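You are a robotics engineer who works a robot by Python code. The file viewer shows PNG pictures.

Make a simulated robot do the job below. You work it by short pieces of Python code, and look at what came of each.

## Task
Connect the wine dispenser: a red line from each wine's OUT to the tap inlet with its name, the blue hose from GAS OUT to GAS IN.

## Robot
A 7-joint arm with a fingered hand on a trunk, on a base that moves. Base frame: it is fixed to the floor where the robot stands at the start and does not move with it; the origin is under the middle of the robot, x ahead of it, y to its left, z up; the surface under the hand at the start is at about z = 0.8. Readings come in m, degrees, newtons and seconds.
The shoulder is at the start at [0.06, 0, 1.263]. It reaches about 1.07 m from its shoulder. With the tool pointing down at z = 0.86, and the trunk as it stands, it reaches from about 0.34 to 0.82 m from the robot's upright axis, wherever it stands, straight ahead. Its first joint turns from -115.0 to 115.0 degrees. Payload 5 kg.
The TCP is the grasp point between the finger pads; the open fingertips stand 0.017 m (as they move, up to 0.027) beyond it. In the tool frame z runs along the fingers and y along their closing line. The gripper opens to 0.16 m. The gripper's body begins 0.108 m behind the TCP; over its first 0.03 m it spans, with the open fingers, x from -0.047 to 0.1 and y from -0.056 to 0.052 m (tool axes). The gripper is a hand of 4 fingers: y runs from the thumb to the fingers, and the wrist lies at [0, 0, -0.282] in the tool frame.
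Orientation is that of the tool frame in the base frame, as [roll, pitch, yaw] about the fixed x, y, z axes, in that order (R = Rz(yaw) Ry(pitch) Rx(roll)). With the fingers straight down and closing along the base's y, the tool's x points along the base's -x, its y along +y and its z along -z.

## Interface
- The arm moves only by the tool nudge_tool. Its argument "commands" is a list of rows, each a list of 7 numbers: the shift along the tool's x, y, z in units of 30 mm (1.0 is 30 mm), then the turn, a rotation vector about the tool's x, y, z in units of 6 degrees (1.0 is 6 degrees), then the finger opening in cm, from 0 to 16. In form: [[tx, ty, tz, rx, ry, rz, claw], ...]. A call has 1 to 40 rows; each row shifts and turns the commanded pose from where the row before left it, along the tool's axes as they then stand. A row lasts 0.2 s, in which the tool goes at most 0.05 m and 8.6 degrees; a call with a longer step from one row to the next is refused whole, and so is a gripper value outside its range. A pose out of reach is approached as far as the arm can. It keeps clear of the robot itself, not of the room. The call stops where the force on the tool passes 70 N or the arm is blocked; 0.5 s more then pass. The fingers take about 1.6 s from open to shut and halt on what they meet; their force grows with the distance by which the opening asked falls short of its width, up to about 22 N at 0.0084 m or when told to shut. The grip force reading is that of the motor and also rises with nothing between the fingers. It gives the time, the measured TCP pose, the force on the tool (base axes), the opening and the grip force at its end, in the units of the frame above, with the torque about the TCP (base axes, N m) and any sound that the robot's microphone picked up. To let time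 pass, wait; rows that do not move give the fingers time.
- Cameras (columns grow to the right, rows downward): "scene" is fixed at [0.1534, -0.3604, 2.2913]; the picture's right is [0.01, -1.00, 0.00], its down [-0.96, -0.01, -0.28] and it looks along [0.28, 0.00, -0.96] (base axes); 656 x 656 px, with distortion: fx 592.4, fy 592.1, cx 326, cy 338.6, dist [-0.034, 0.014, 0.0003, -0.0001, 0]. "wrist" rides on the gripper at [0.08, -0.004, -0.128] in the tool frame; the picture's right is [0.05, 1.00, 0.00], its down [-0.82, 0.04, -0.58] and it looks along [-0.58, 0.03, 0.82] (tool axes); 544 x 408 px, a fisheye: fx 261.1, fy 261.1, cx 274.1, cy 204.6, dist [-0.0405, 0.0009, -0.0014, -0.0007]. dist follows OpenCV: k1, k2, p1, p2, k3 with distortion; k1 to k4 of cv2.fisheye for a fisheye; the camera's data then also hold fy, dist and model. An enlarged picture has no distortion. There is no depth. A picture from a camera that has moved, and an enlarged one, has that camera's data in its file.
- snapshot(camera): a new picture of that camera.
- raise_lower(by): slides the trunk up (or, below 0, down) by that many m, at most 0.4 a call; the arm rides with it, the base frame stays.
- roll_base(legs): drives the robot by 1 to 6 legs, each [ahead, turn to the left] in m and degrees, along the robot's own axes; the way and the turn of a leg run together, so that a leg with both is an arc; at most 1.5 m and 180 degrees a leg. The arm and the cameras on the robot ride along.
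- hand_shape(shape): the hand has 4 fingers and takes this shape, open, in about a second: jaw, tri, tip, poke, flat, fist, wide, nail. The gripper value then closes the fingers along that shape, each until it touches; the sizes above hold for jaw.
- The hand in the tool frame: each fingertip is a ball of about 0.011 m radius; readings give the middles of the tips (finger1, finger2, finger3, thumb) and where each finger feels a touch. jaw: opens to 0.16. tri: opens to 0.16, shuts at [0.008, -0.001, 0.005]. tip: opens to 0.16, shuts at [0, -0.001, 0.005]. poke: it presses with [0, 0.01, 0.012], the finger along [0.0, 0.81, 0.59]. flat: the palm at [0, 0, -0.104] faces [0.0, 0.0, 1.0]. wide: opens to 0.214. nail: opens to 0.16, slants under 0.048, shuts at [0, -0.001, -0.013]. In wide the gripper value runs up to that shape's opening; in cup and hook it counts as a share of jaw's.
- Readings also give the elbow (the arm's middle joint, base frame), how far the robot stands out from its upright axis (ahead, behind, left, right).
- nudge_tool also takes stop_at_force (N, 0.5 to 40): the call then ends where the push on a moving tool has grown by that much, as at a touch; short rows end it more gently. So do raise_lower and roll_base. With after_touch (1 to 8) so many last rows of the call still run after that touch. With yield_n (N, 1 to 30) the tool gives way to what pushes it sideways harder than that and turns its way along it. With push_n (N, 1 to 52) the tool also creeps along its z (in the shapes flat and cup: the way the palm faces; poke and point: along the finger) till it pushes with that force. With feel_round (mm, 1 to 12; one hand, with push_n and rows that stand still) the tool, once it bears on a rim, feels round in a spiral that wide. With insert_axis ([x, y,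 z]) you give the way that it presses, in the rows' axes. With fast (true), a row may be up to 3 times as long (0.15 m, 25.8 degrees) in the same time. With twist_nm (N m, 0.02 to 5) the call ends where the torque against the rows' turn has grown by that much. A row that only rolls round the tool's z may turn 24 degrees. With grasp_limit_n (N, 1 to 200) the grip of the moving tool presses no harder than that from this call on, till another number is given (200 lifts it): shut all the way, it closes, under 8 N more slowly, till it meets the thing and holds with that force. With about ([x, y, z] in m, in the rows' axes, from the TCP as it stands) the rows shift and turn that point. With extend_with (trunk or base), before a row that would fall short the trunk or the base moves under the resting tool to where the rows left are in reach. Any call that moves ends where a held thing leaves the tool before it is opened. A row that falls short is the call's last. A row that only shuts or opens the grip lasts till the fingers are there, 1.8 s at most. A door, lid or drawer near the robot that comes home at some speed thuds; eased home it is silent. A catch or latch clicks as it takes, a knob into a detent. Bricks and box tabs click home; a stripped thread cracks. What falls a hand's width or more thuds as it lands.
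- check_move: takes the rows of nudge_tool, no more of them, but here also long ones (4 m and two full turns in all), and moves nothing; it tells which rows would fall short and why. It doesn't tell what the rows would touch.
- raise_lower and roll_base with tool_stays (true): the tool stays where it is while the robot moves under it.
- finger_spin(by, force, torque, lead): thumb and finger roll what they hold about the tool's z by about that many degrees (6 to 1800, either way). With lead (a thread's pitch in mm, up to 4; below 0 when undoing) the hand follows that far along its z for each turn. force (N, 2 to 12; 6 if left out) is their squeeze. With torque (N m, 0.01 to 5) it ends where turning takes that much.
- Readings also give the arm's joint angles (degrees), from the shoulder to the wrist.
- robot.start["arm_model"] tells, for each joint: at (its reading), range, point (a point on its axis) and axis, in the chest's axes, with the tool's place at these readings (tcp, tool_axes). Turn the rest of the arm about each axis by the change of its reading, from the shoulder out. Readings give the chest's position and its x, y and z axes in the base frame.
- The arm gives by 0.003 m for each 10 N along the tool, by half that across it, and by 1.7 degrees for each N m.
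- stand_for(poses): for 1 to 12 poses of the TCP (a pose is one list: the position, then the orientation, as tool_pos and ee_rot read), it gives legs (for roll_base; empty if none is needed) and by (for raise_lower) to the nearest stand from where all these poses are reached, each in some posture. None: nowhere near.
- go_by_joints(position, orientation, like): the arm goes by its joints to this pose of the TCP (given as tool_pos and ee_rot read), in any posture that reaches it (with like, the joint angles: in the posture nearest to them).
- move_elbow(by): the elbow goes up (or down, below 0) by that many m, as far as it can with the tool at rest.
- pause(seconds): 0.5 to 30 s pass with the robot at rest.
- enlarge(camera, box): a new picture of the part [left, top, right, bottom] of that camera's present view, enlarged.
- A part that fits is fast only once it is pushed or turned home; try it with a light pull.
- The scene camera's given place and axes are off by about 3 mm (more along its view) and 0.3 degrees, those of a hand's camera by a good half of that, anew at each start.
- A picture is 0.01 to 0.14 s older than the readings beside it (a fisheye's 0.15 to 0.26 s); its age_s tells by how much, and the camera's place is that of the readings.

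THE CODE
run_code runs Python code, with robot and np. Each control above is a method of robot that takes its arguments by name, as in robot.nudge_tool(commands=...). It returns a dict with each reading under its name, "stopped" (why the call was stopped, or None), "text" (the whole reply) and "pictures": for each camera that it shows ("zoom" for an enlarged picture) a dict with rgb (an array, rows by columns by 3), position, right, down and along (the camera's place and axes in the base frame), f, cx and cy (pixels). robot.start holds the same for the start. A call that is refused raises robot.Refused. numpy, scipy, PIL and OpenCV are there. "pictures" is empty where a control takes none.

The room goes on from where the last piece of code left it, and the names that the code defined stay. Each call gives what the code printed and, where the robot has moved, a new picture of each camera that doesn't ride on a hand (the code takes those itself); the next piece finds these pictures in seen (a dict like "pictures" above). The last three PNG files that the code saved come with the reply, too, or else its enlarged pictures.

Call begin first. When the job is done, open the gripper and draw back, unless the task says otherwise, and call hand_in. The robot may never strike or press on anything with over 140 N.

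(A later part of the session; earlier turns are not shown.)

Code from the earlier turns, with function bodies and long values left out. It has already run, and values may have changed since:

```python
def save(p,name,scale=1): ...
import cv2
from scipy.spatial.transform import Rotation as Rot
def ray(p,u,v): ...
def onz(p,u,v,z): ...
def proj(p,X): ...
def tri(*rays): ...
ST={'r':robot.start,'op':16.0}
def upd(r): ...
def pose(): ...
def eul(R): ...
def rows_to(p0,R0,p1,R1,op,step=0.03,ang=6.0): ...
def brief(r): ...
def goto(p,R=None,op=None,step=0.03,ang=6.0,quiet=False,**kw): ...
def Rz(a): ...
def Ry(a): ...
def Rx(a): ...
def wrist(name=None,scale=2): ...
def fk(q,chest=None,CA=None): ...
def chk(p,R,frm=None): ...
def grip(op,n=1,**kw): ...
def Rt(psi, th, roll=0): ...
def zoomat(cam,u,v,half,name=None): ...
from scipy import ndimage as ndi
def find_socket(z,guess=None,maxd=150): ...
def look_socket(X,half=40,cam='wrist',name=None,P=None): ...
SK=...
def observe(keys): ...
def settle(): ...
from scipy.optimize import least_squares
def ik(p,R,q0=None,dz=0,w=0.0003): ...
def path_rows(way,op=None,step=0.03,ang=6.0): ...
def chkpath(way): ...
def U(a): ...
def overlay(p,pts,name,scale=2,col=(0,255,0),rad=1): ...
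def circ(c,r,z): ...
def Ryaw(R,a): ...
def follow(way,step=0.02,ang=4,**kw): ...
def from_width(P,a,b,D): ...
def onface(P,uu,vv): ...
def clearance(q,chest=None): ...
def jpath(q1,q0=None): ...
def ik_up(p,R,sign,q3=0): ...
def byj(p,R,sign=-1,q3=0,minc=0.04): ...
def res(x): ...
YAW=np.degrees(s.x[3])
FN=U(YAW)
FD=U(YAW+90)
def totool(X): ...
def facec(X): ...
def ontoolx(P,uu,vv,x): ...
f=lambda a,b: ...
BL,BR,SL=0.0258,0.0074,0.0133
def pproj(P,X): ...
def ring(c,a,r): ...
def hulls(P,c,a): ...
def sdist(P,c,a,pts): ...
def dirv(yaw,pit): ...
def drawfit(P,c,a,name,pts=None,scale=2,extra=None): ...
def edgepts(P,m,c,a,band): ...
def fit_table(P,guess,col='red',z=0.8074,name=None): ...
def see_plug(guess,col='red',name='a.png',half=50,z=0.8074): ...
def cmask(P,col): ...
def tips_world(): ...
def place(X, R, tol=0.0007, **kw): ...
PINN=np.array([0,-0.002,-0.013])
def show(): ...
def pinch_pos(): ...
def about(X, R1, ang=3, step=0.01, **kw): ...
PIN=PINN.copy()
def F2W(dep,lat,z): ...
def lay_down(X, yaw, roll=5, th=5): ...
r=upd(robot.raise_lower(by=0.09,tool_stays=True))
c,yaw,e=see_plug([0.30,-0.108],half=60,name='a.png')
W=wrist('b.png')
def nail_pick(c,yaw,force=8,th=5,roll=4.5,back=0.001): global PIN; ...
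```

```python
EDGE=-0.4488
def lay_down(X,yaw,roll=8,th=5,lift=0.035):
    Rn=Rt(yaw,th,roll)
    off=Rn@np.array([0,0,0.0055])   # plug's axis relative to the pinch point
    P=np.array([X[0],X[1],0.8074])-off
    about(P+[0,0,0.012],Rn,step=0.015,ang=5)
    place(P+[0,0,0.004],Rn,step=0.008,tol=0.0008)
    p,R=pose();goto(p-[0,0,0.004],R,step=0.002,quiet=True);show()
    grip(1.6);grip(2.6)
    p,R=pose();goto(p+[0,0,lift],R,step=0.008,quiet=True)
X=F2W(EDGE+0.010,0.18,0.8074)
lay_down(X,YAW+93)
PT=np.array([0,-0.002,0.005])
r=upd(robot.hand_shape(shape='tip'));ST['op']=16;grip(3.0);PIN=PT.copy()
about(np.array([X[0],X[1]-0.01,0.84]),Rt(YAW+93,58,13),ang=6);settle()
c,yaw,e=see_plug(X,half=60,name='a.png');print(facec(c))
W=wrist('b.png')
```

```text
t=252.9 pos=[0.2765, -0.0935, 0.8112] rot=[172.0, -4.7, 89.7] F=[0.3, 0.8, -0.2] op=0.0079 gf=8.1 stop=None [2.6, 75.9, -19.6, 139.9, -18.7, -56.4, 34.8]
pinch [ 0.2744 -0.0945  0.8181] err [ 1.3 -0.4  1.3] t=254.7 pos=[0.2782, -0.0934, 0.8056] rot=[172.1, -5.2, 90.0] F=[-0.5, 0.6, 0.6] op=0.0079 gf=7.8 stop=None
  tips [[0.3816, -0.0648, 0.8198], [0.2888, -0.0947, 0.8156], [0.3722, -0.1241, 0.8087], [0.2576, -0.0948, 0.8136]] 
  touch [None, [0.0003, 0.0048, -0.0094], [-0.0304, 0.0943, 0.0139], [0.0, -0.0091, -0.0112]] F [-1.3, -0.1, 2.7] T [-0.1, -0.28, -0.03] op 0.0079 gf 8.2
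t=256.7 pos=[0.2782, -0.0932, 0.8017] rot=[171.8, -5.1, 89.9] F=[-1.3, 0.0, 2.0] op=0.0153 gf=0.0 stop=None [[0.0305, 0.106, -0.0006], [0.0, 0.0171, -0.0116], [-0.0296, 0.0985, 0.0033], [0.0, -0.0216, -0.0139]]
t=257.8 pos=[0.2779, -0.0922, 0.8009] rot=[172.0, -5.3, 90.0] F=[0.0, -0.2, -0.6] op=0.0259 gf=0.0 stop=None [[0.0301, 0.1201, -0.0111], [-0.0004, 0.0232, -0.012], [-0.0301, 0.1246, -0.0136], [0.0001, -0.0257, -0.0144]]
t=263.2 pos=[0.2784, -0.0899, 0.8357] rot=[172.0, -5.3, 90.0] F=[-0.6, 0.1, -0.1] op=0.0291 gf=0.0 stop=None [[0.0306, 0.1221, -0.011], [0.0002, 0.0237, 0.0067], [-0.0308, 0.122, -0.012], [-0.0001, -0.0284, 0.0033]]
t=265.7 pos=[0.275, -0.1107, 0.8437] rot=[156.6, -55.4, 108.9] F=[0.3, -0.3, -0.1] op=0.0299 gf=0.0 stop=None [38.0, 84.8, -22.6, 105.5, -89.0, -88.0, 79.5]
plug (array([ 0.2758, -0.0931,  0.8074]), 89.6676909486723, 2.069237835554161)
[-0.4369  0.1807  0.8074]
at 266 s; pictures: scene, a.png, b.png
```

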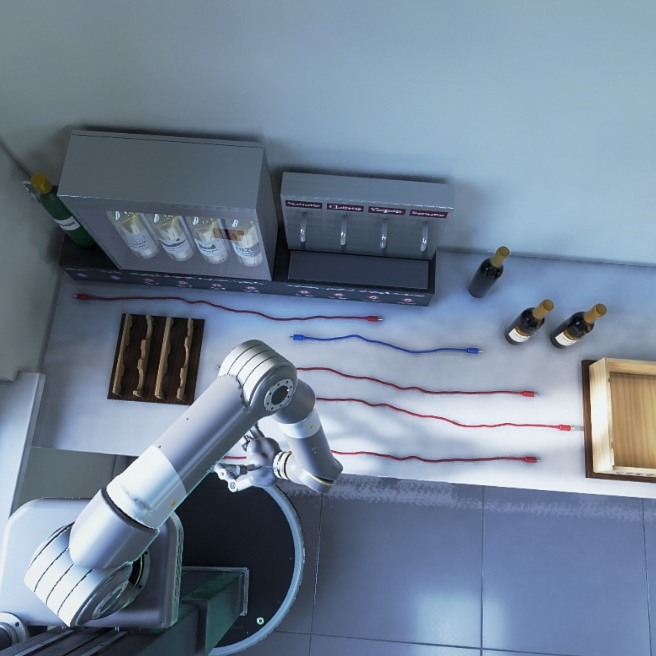

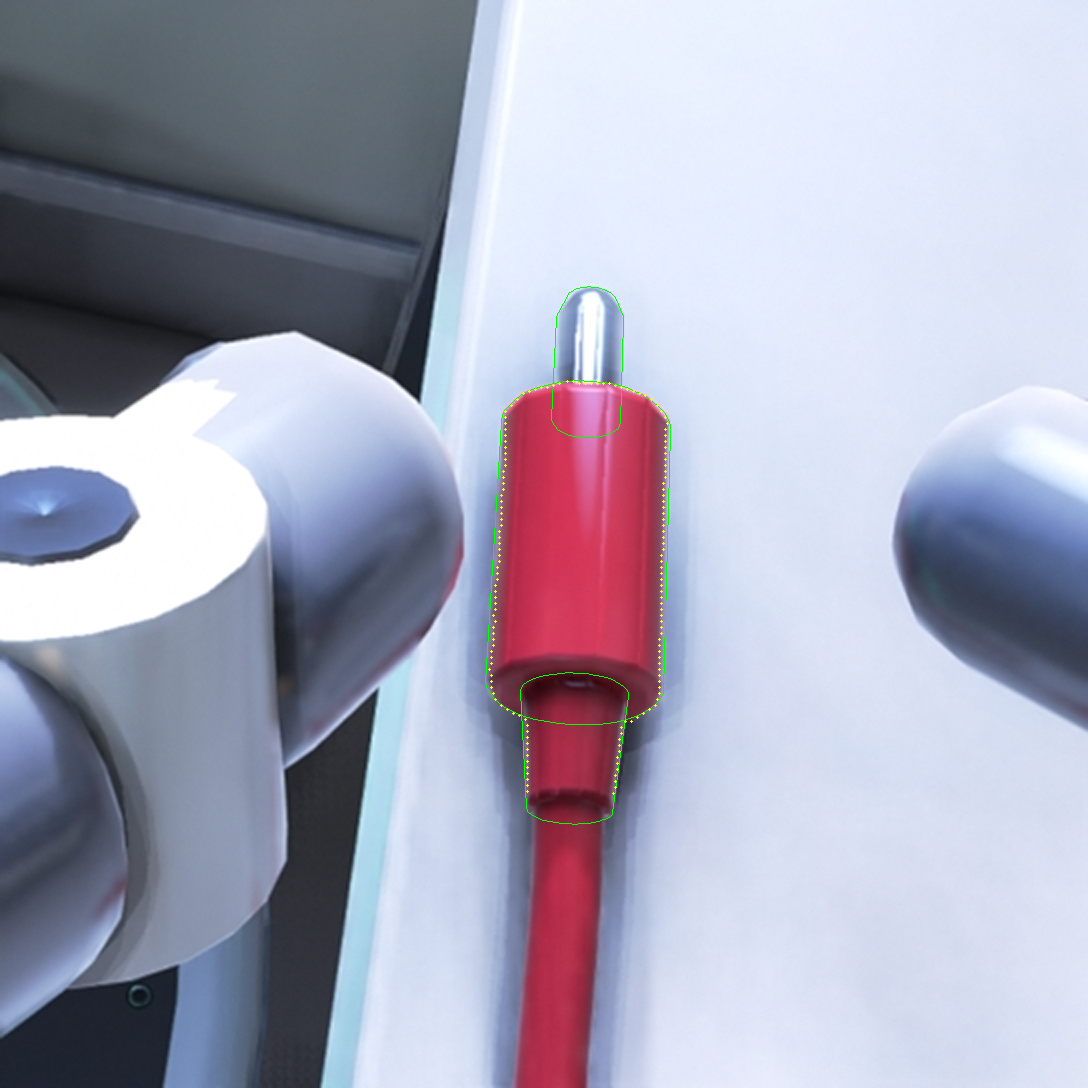

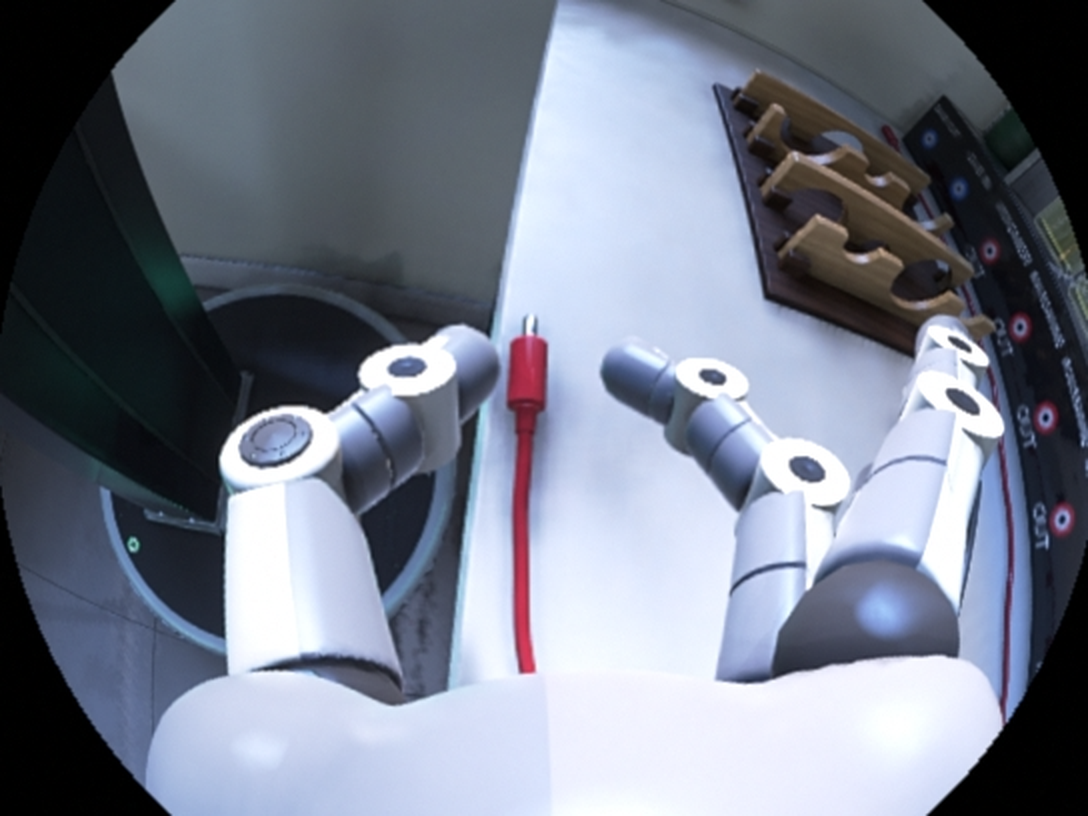

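```python
def Rg(psi,th,roll=0,skew=0,pit=0):
    return Rz(psi)@Ry(-pit)@Rx(-roll)@Rz(-skew)@Rt(0,th,0)
Rp=Rg(yaw,58,17,2)
fc=facec(c-U(yaw)*0.0055)
X=F2W(EDGE+0.0065,fc[1],0.8085)
place(X+[0,0,0.014],Rp,step=0.008,tol=0.001)
place(X,Rp,step=0.003,tol=0.0008);show()
z=zoomat('wrist',272,185,55);save(z,'a.png',2)
r=grip(0,3,grasp_limit_n=6);show()
z=zoomat('wrist',272,185,55);save(z,'b.png',2)
```

```text
pinch [ 0.2697 -0.0976  0.8243] err [-0.3  0.6  1.8] t=268.3 pos=[0.2707, -0.1019, 0.8274] rot=[149.8, -54.4, 112.9] F=[-0.3, 0.3, -0.2] op=0.0299 gf=0.1 stop=None
pinch [ 0.2719 -0.0971  0.809 ] err [1.9 1.1 0.5] t=270.8 pos=[0.2729, -0.1014, 0.8121] rot=[149.5, -54.9, 113.1] F=[-0.2, 0.0, -0.1] op=0.0299 gf=0.1 stop=None
  tips [[0.3823, -0.1028, 0.8796], [0.2984, -0.0967, 0.8151], [0.3955, -0.1348, 0.8311], [0.2464, -0.0974, 0.8021]] 
  touch None F [-0.2, 0.0, -0.1] T [-0.03, 0.02, 0.01] op 0.0299 gf 0.1
t=272.9 pos=[0.2728, -0.1014, 0.812] rot=[149.5, -54.9, 113.1] F=[-0.3, 0.3, -0.7] op=0.0109 gf=6.7 stop=None [[0.0297, 0.1033, 0.0019], [0.0006, 0.0101, 0.006], [-0.0294, 0.1034, -0.0008], [-0.0004, -0.0239, 0.0033]]
  tips [[0.3652, -0.0886, 0.8655], [0.2835, -0.0964, 0.8125], [0.3781, -0.1222, 0.8185], [0.2507, -0.0978, 0.8031]] 
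  touch [None, [-0.0005, 0.0018, 0.0058], None, [-0.0012, -0.0131, 0.0042]] F [-0.16, -0.13, 0.1] T [0.0, -0.01, 0.02] op 0.0109 gf 6.7
at 273 s; pictures: scene, a.png, b.png
```

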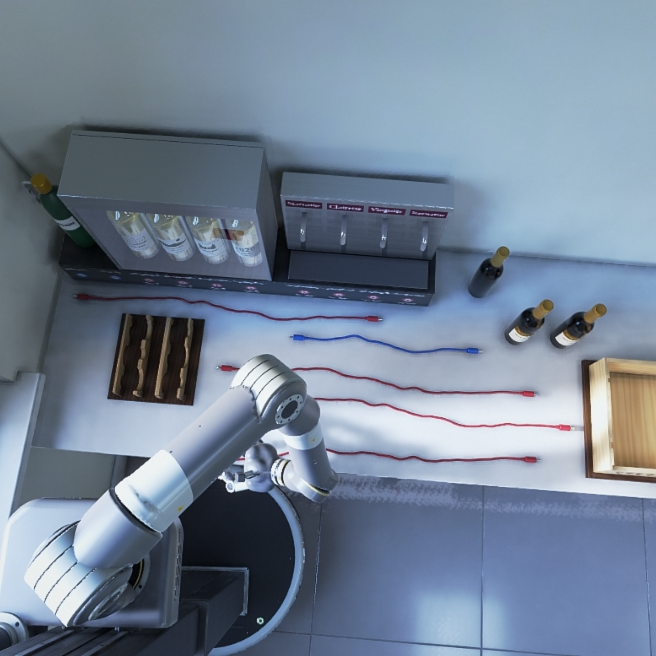

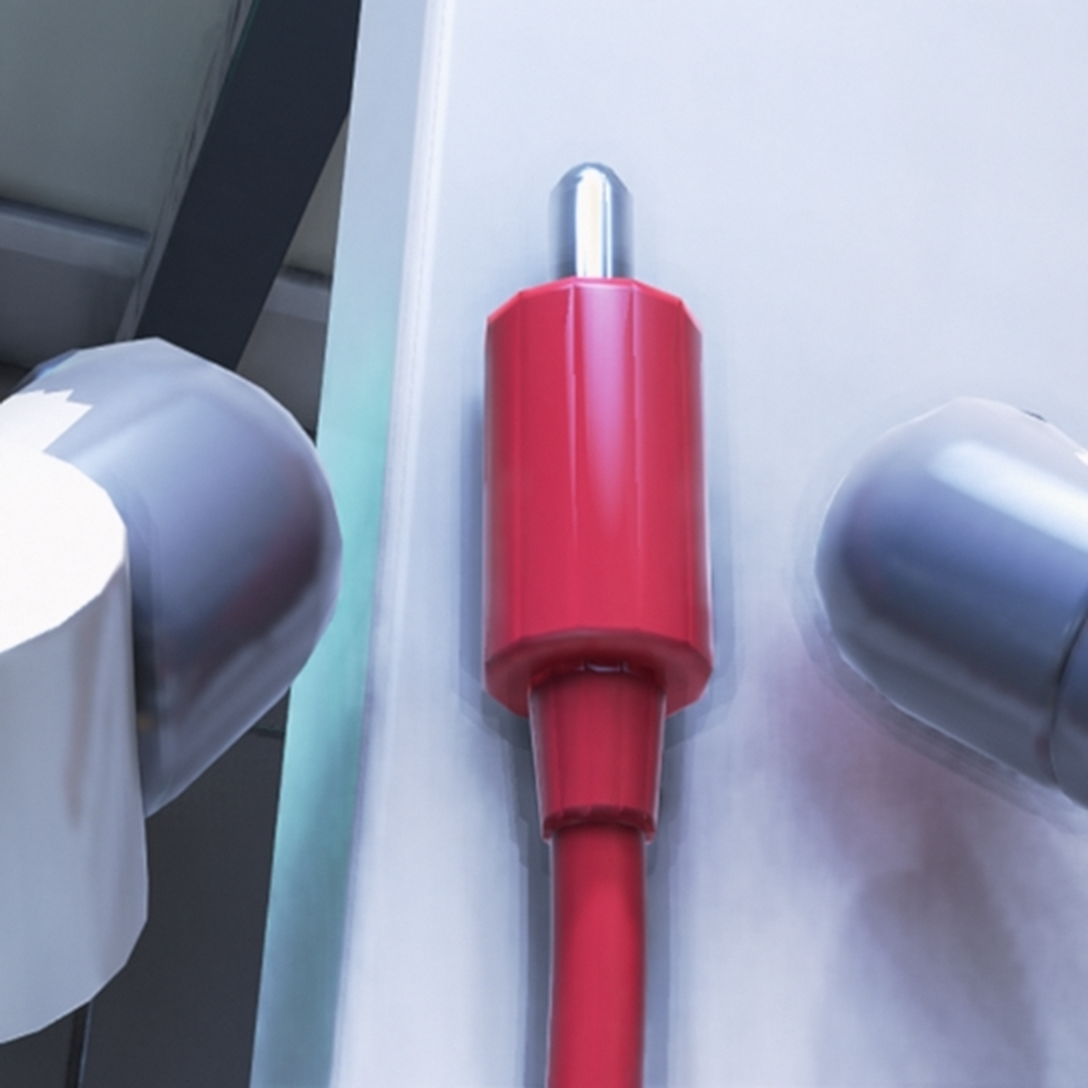

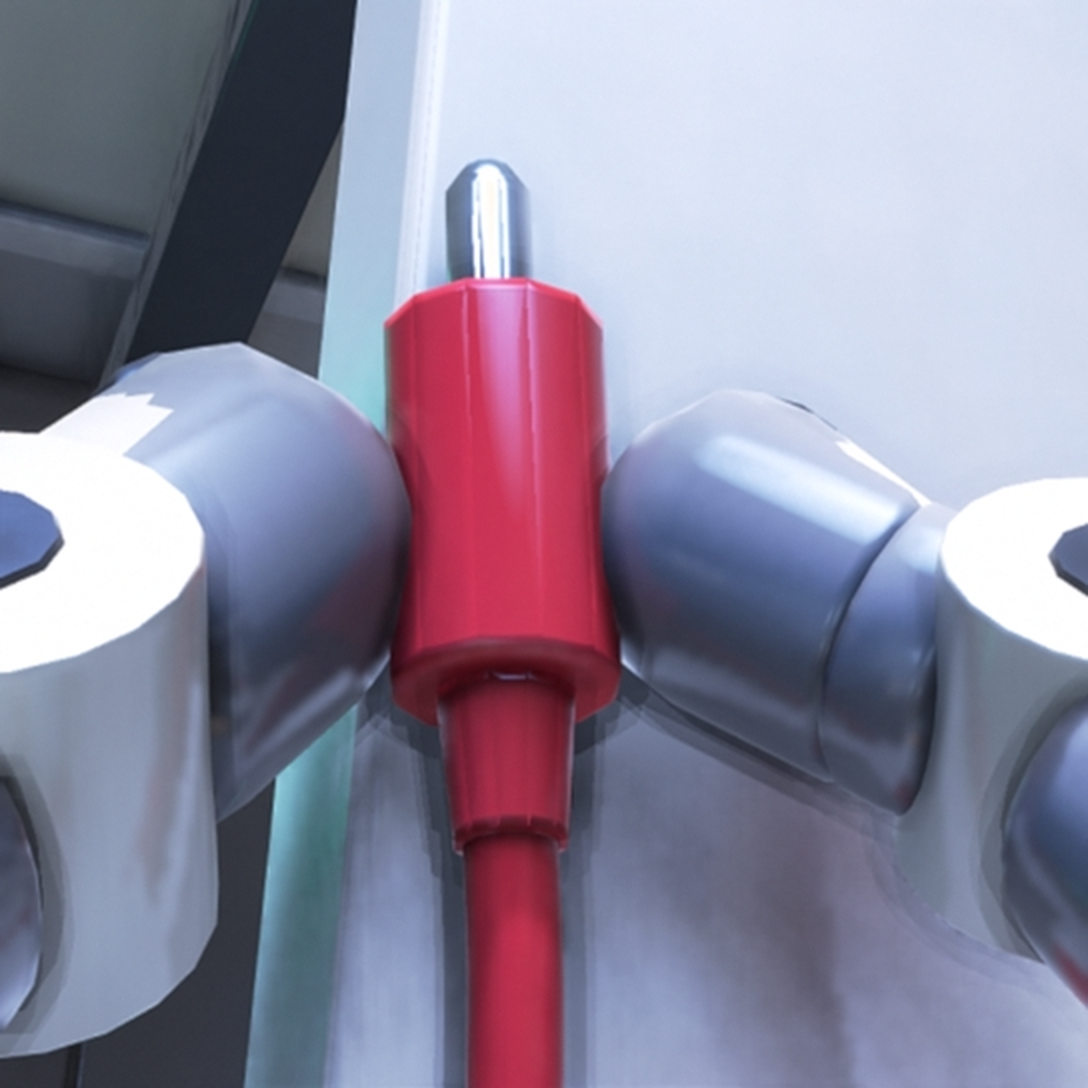

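```python
HELD={}
def set_held(col='red',name=None):
    p,R=pose();P=zoomat('wrist',272,185,55)
    X=p+R@PIN+ (R@np.array([0.53,0,0.85]))*0.005;X[2]=0.8074
    c,yaw,e=fit_table(P,X,col,name=name)
    HELD.update(c=R.T@(c-p),a=R.T@U(yaw),col=col);HELD['c0']=HELD['c'].copy();HELD['a0']=HELD['a'].copy()
    HELD['tipoff']=0;HELD['tipoff']=tip_meas(P,c,U(yaw))[0]
    rep();print('tipoff px',HELD['tipoff'])
def rep():
    c,a=HELD['c'],HELD['a'];t=np.array(ST['r']['fingertips']);m=(t[1]+t[3])/2
    print('held c',c*1000,'theta',round(np.degrees(np.arctan2(a[2],a[0])),1),'skew',round(-np.degrees(np.arcsin(a[1])),1),'pinch depth mm',round(((c-m)@a+BL/2)*1000,1),'spare behind front mm',round(((c-t[0])@a+BL/2-0.0095)*1000,1))
def tip_px(P,c,a):
    e=pproj(P,np.array([c,c+a*0.02]));d=(e[1]-e[0])/np.linalg.norm(e[1]-e[0])
    h=hulls(P,c,a)[2][:,0];t=((h-e[0])@d).max();return e[0]+d*t,d
def tip_meas(P,c,a,rng=22):
    q,d=tip_px(P,c,a);n=np.array([-d[1],d[0]]);g=cv2.GaussianBlur(P['rgb'].astype(np.float32).mean(2),(0,0),0.8)
    ts=np.arange(-rng,rng+8,0.5)
    prof=np.array([ndi.map_coordinates(g,[(q+d*t+n*s)[::-1] for t in ts][0:] and np.array([(q+d*t+n*s)[::-1] for t in ts]).T,order=1,mode='nearest') for s in (-6,-3,0,3,6)])
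    gr=np.abs(np.gradient(prof,axis=1)).mean(0)
    pk=[i for i in range(1,len(gr)-1) if gr[i]>=gr[i-1] and gr[i]>=gr[i+1] and gr[i]>max(0.3*gr.max(),1.2)]
    t=ts[pk[-1]] if pk else 0
    return t,q+d*t
def refit(name='a.png',usetip=True,tip=None):
    p,R=pose();P=zoomat('wrist',272,185,55);m=cmask(P,HELD['col']);c0=p+R@HELD['c'];a0=R@HELD['a']
    ey=R[:,1]-a0*(R[:,1]@a0);ey/=np.linalg.norm(ey);ez=np.cross(a0,ey);piv=c0-a0*0.005
    def un(x):
        Q=Rot.from_rotvec(np.radians(x[3])*ey+np.radians(x[4])*ez).as_matrix()
        return piv+Q@(c0-piv)+(a0*x[0]+ey*x[1]+ez*x[2])/1000,Q@a0
    x=np.zeros(5);s=P['f']/((c0-P['position'])@P['along'])
    for band in (0.003*s,0.0015*s,0.001*s):
        pts=edgepts(P,m,*un(x),band)
        tp=(np.array(tip) if tip is not None else tip_meas(P,*un(x))[1]) if usetip else None
        def f(e):
            y=x+e-1;c,a=un(y);o=[sdist(P,c,a,pts)-1.0,[y[2]*15,y[3]*0.15]]
            if tp is not None:
                q,d=tip_px(P,c,a);o.append(np.full(12,(tp-q)@d-HELD['tipoff']))
            return np.concatenate(o)
        x=x+least_squares(f,np.ones(5),loss='soft_l1',f_scale=1.5,diff_step=0.05).x-1
    c,a=un(x);HELD['c']=R.T@(c-p);HELD['a']=R.T@a;print('refit change',x.round(1));rep()
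    if name: drawfit(P,c,a,name,np.r_[pts,[tp]] if tp is not None else pts)
    return P
set_held(name='a.png')
p,R=pose();goto(p+[0.004,0,0.02],R,step=0.007)
r=grip(0,2,grasp_limit_n=12)
p,R=pose();goto(p+[0.01,0,0.03],R,step=0.01);settle();show()
refit('b.png');
```

```text
held c [ 1.3288 -4.7945  8.6547] theta 57.5 skew 4.2 pinch depth mm 16.8 spare behind front mm 1.9
tipoff px -1.0
t=273.9 pos=[0.2781, -0.1017, 0.8313] rot=[149.5, -54.8, 113.1] F=[-0.1, -0.3, -0.1] op=0.0109 gf=6.2 stop=None
t=274.6 pos=[0.278, -0.1014, 0.8312] rot=[149.5, -54.9, 113.2] F=[-0.2, 0.0, 0.5] op=0.0108 gf=11.4 stop=None [[0.03, 0.0951, 0.0043], [0.0006, 0.0101, 0.006], [-0.03, 0.0957, 0.0033], [0.0001, -0.0221, 0.0044]]
t=275.8 pos=[0.2869, -0.1009, 0.8628] rot=[149.5, -55.0, 113.2] F=[0.8, -0.7, -0.5] op=0.0108 gf=12.2 stop=None
  tips [[0.3717, -0.0857, 0.9129], [0.2975, -0.096, 0.8631], [0.3857, -0.1172, 0.8632], [0.2665, -0.0963, 0.854]] 
  touch [None, [0.0001, 0.0015, 0.0047], None, [-0.0013, -0.0124, 0.0045]] F [0.15, -0.24, -0.09] T [-0.02, 0.01, -0.01] op 0.0108 gf 12.1
refit change [ 0.9  0.1 -0.   2.2  0.9]
held c [ 2.001  -4.7164  9.3178] theta 55.3 skew 3.4 pinch depth mm 17.1 spare behind front mm -2.5
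at 276 s; pictures: scene, a.png, b.png
```

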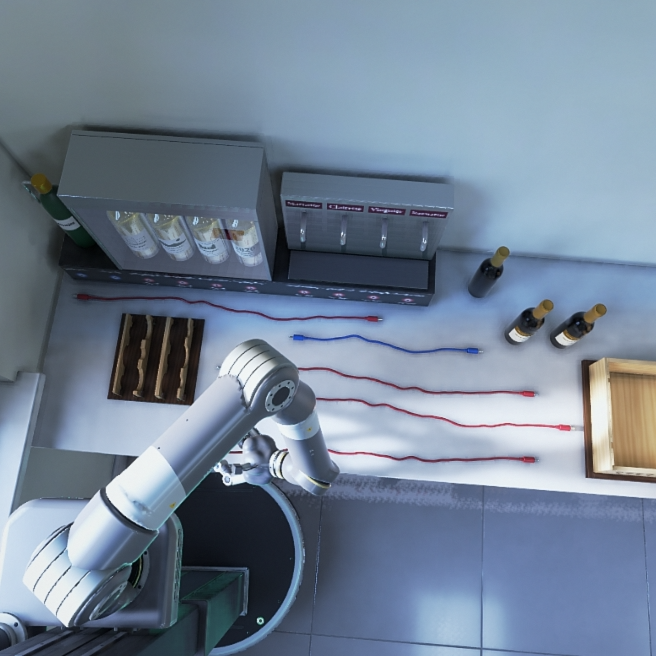

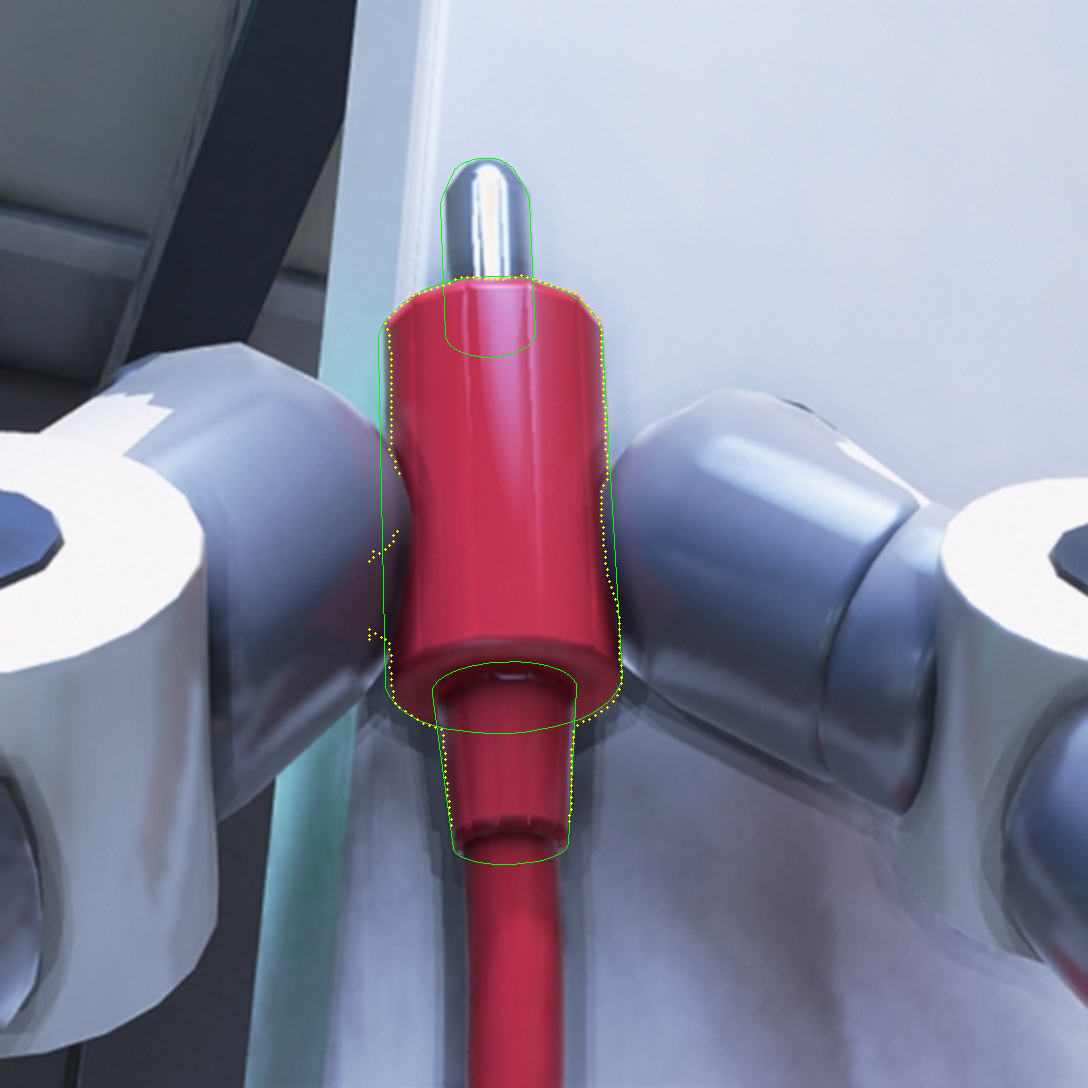

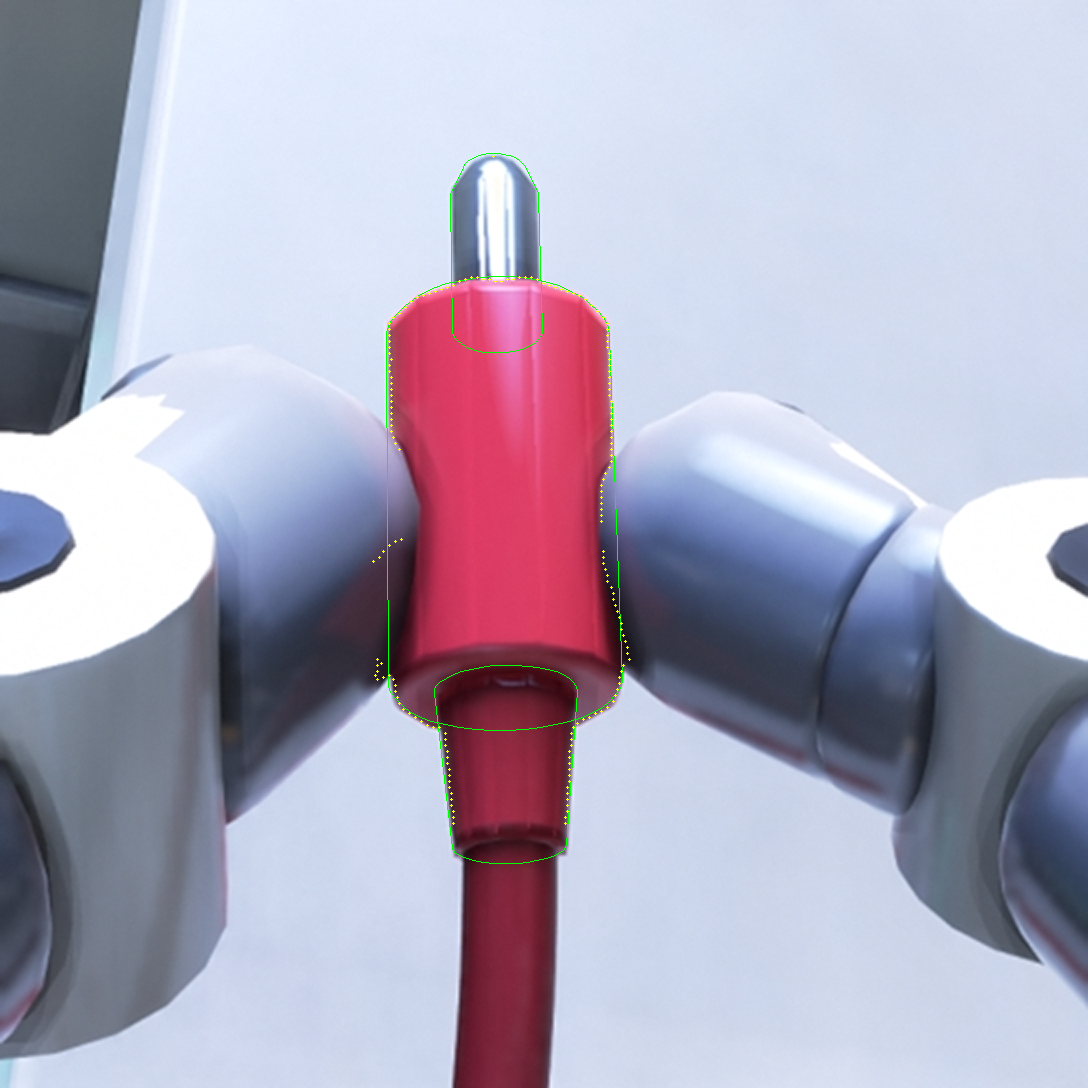

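```python
def plugpose(Xtip,psi=None,roll=10,pit=0):
    psi=YAW if psi is None else psi
    a=HELD['a'];e2=-(np.array([0,1.,0])-a*a[1]);e2/=np.linalg.norm(e2);E=np.stack([a,e2,np.cross(a,e2)],1)
    R=Rz(psi)@Ry(-pit)@Rx(-roll)@E.T
    return np.array(Xtip)-R@(HELD['c']+a*(BL/2+SL)),R
def tipnow():
    p,R=pose();return p+R@(HELD['c']+HELD['a']*(BL/2+SL)),R@HELD['a']
def rel(k):
    t,a=tipnow();v=t-SK[k];return np.array([v@FN,v@FD,v[2]])*1000, np.degrees([np.arctan2(a@FD,a@FN),np.arcsin(a[2])])
way=[plugpose(F2W(-0.30,0.20,0.885),50,12),plugpose(F2W(-0.12,0.16,0.88),10,10),plugpose(SK['co']-FN*0.025+[0,0,0.005])]
print(chkpath(way))
follow(way,step=0.02,ang=4);settle();show()
P=refit('a.png');print(rel('co'))
W=wrist('b.png')
```

```text
10 rows: every row is in reach
t=282.4 pos=[0.6488, -0.162, 0.8472] rot=[162.3, -54.7, 7.5] F=[-1.2, 0.1, -0.4] op=0.0096 gf=11.6 stop=None [41.9, 83.6, 22.6, 109.0, 12.3, -72.8, 69.2]
  tips [[0.6578, -0.2535, 0.8862], [0.6522, -0.1737, 0.8462], [0.6235, -0.2585, 0.8366], [0.6548, -0.1413, 0.8412]] 
  touch [None, [0.0004, 0.0024, 0.0053], None, [-0.0001, -0.0123, 0.0056]] F [-0.37, -0.19, 0.22] T [0.01, 0.0, 0.02] op 0.0096 gf 12.2
refit change [-0.3  0.8  0.  13.4 -3. ]
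held c [ 2.688  -4.1621  8.3388] theta 41.8 skew 6.3 pinch depth mm 16.7 spare behind front mm -3.3
(array([-26.4363,   2.3932,  11.8238]), array([ 5.6886, 12.7161]))
at 284 s; pictures: scene, a.png, b.png
```

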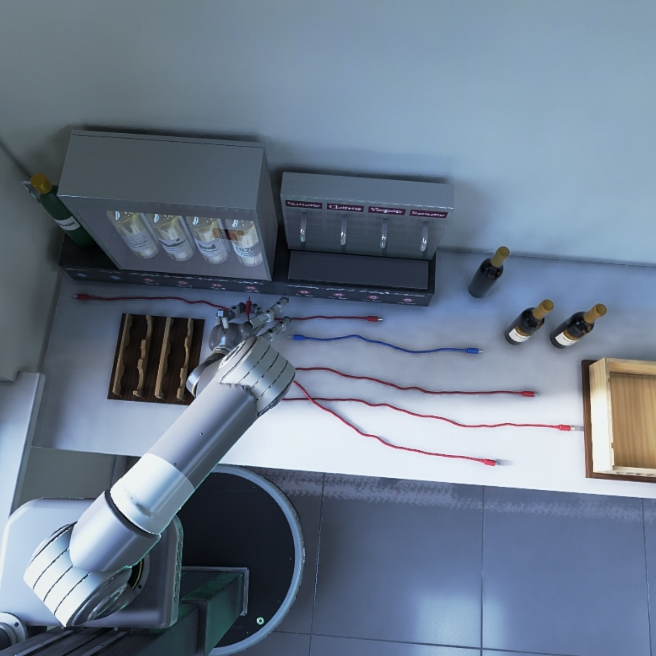

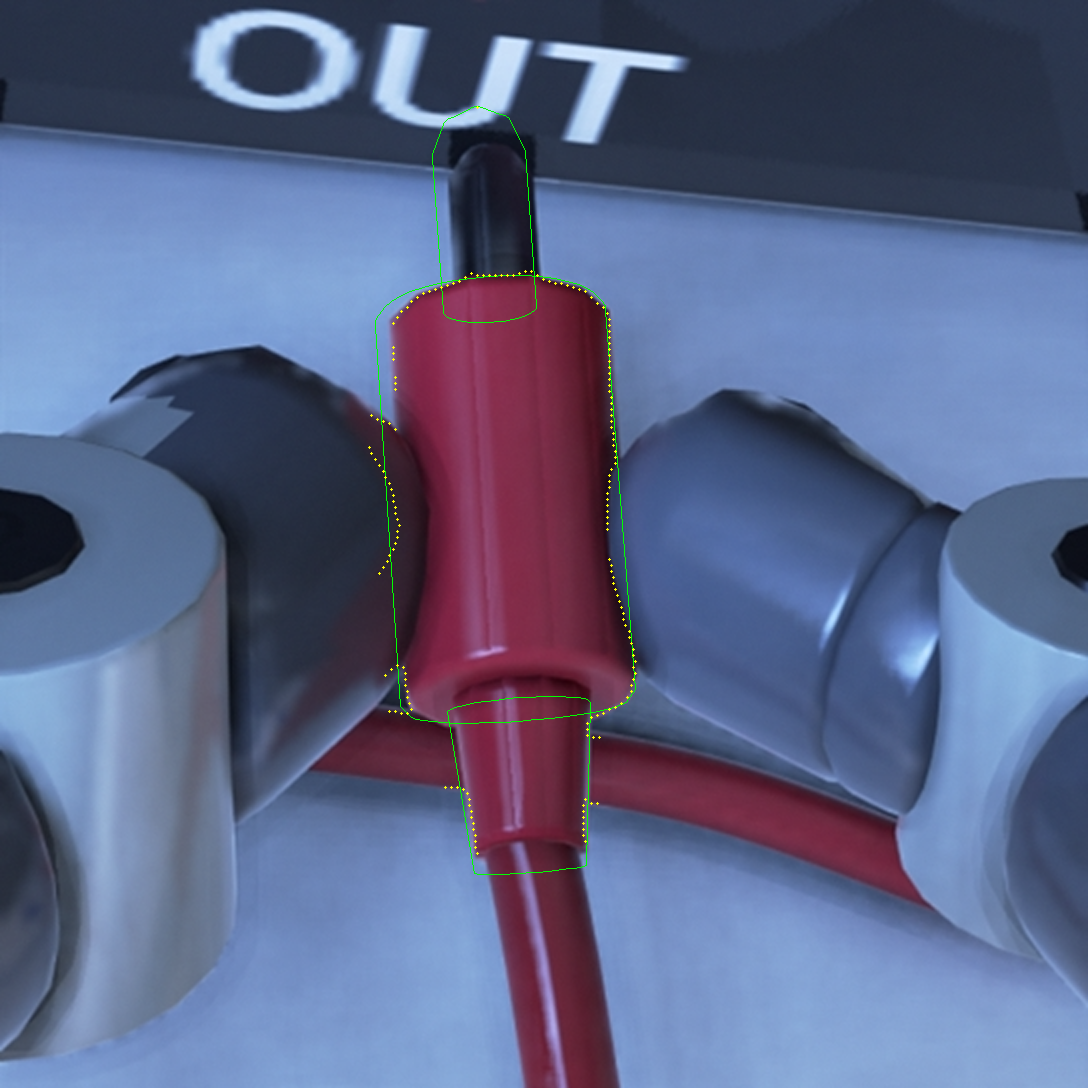

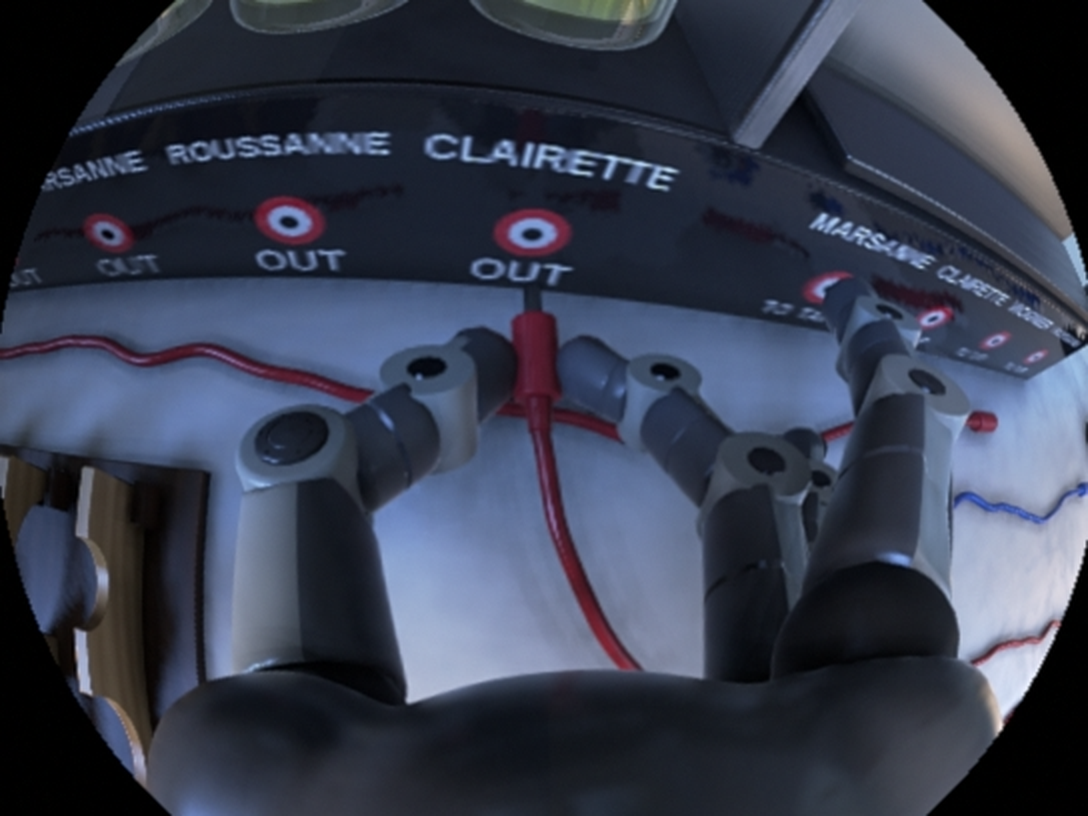

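```python
_edgepts=edgepts
def edgepts_h(P,m,c,a,band):
    pts=_edgepts(P,m,c,a,band)
    e=pproj(P,np.array([c+a*0.0065,c-a*0.0135]));ax=e[1]-e[0];t=(pts-e[0])@ax/(ax@ax)
    return pts[(t<0)|(t>1)]
def refit(name='a.png',usetip=True,tip=None,fresh=False):
    if fresh: HELD['c']=HELD['c0'].copy();HELD['a']=HELD['a0'].copy()
    p,R=pose();P=zoomat('wrist',272,185,55);m=cmask(P,HELD['col']);c0=p+R@HELD['c'];a0=R@HELD['a']
    ey=R[:,1]-a0*(R[:,1]@a0);ey/=np.linalg.norm(ey);ez=np.cross(a0,ey);piv=c0-a0*0.004
    def un(x):
        Q=Rot.from_rotvec(np.radians(x[3])*ey+np.radians(x[4])*ez).as_matrix()
        return piv+Q@(c0-piv)+(a0*x[0]+ey*x[1]+ez*x[2])/1000,Q@a0
    x=np.zeros(5);s=P['f']/((c0-P['position'])@P['along'])
    for band in (0.0025*s,0.0012*s,0.0008*s):
        pts=edgepts_h(P,m,*un(x),band)
        tp=(np.array(tip) if tip is not None else tip_meas(P,*un(x))[1]) if usetip else None
        def f(e):
            y=x+e-1;c,a=un(y);o=[sdist(P,c,a,pts)-1.0,[y[2]*15,y[3]*0.15]]
            if tp is not None:
                q,d=tip_px(P,c,a);o.append(np.full(12,(tp-q)@d-HELD['tipoff']))
            return np.concatenate(o)
        x=x+least_squares(f,np.ones(5),loss='soft_l1',f_scale=1.5,diff_step=0.05).x-1
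    c,a=un(x);HELD['c']=R.T@(c-p);HELD['a']=R.T@a;print('refit change',x.round(1));rep()
    if name: drawfit(P,c,a,name,np.r_[pts,[tp]] if tp is not None else pts)
    return P
refit('a.png',tip=(491/2,141/2),fresh=True);print(rel('co'))
def sock_now(k,name=None):
    ry,z=look_socket(SK[k],half=35,name=name)
    if ry is None: print('socket not found');return None
    o,dd=ry;X=o+dd*((SK[k]-o)@FN)/(dd@FN);print('socket seen minus model (lat,z) mm',round((X-SK[k])@FD*1000,1),round((X-SK[k])[2]*1000,1));return X
sock_now('co','b.png')
```

```text
refit change [ 1.1  1.2  0.1  4.7 -1. ]
held c [ 2.1781 -3.7956  9.4946] theta 52.8 skew 5.3 pinch depth mm 17.3 spare behind front mm -0.2
(array([-25.0721,   0.44  ,   6.0879]), array([2.551 , 2.2294]))
socket seen minus model (lat,z) mm -0.9 1.8
at 284 s; pictures: a.png, b.png
```

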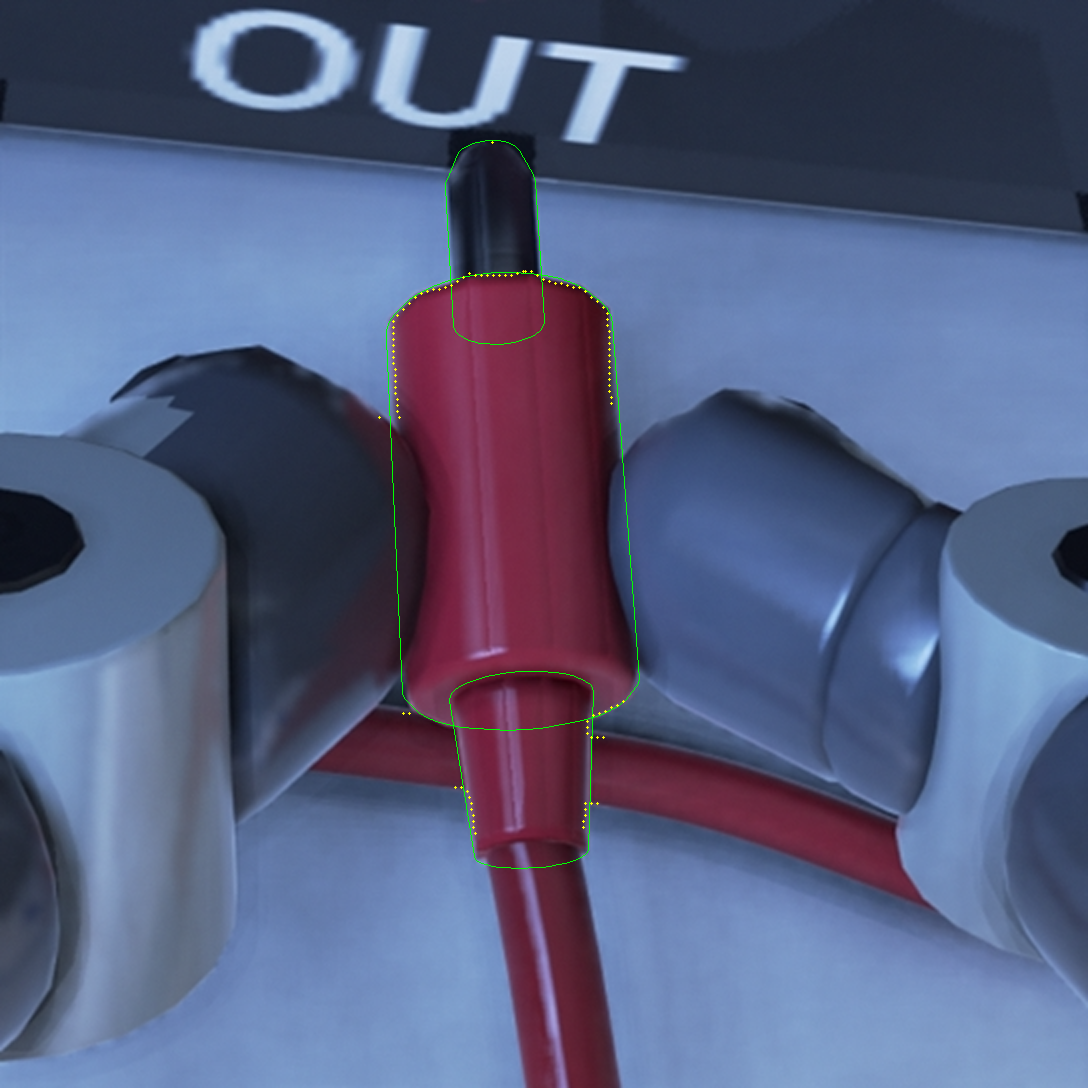

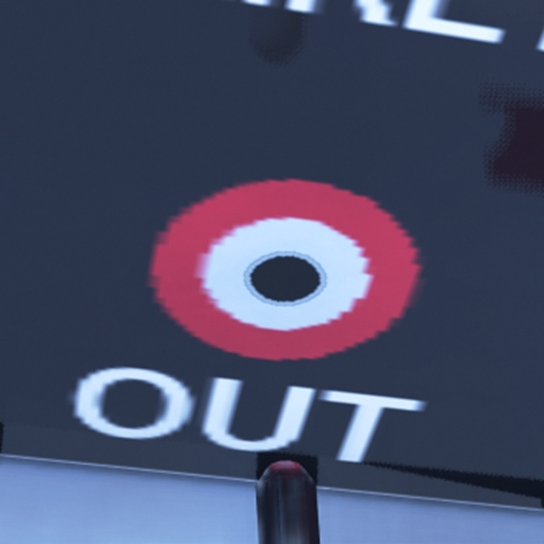

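```python
def tip_to(X,roll=10,psi=None,pit=0,tol=0.0006,n=3,step=0.005,**kw):
    for i in range(n):
        p,R=plugpose(X,psi,roll,pit)
        r=goto(p,R,step=step,ang=2,quiet=True,**kw)
        if r['stopped']: print(r['stopped']);break
        if np.linalg.norm(tipnow()[0]-X)<tol: break
    return r
tip_to(SK['co']-FN*0.006+[0,0,0.001]);settle();print(rel('co'));print(brief(ST['r']))
Xs=sock_now('co')
P=zoomat('wrist',268,150,45);p,R=pose()
drawfit(P,p+R@HELD['c'],R@HELD['a'],'a.png',extra=np.array([SK['co'],tipnow()[0]+FN*((SK['co']-tipnow()[0])@FN),tipnow()[0]+2*FN*((SK['co']-tipnow()[0])@FN)]))
```

```text
(array([-5.9375,  0.249 , -0.103 ]), array([ 0.151 , -0.0338]))
t=286.4 pos=[0.6677, -0.162, 0.8426] rot=[163.3, -52.5, 4.4] F=[0.2, -0.2, -0.7] op=0.0096 gf=12.1 stop=None
socket seen minus model (lat,z) mm -0.5 0.3
at 287 s; pictures: scene, a.png
```

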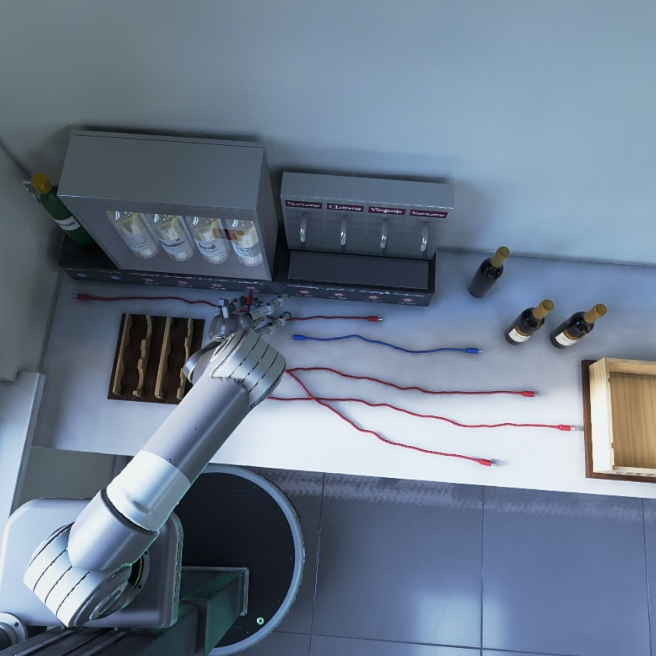

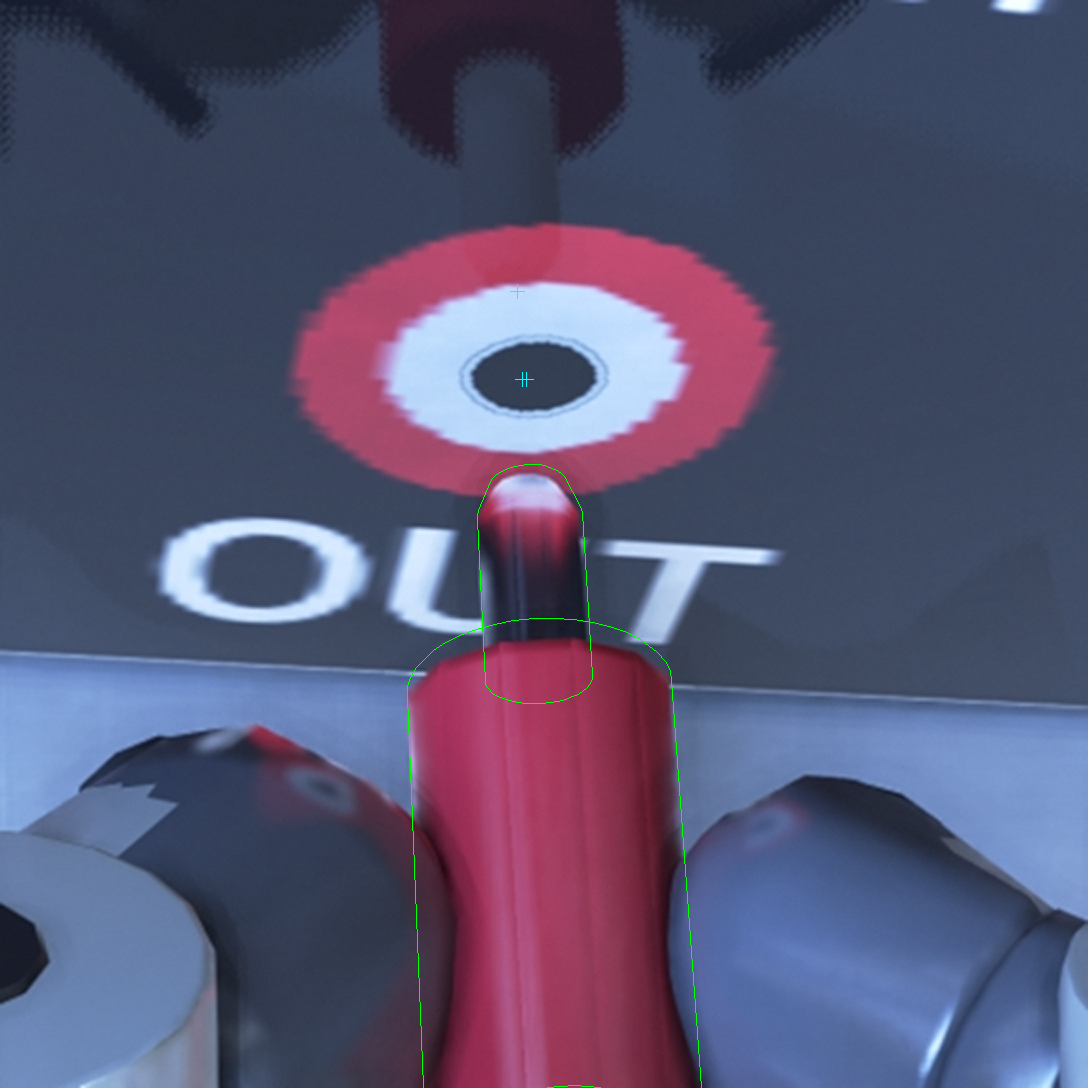

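```python
P=zoomat('wrist',272,185,55);p,R=pose()
drawfit(P,p+R@HELD['c'],R@HELD['a'],'a.png');show()
```

```text
tips [[0.6746, -0.2541, 0.8805], [0.6709, -0.1739, 0.8412], [0.6383, -0.2573, 0.8323], [0.6746, -0.1415, 0.8362]] 
  touch [None, [-0.0002, 0.0031, 0.0064], None, [-0.0003, -0.0118, 0.0046]] F [0.1, 0.26, 0.02] T [0.02, -0.01, 0.02] op 0.0096 gf 12.1
at 288 s; pictures: a.png
```

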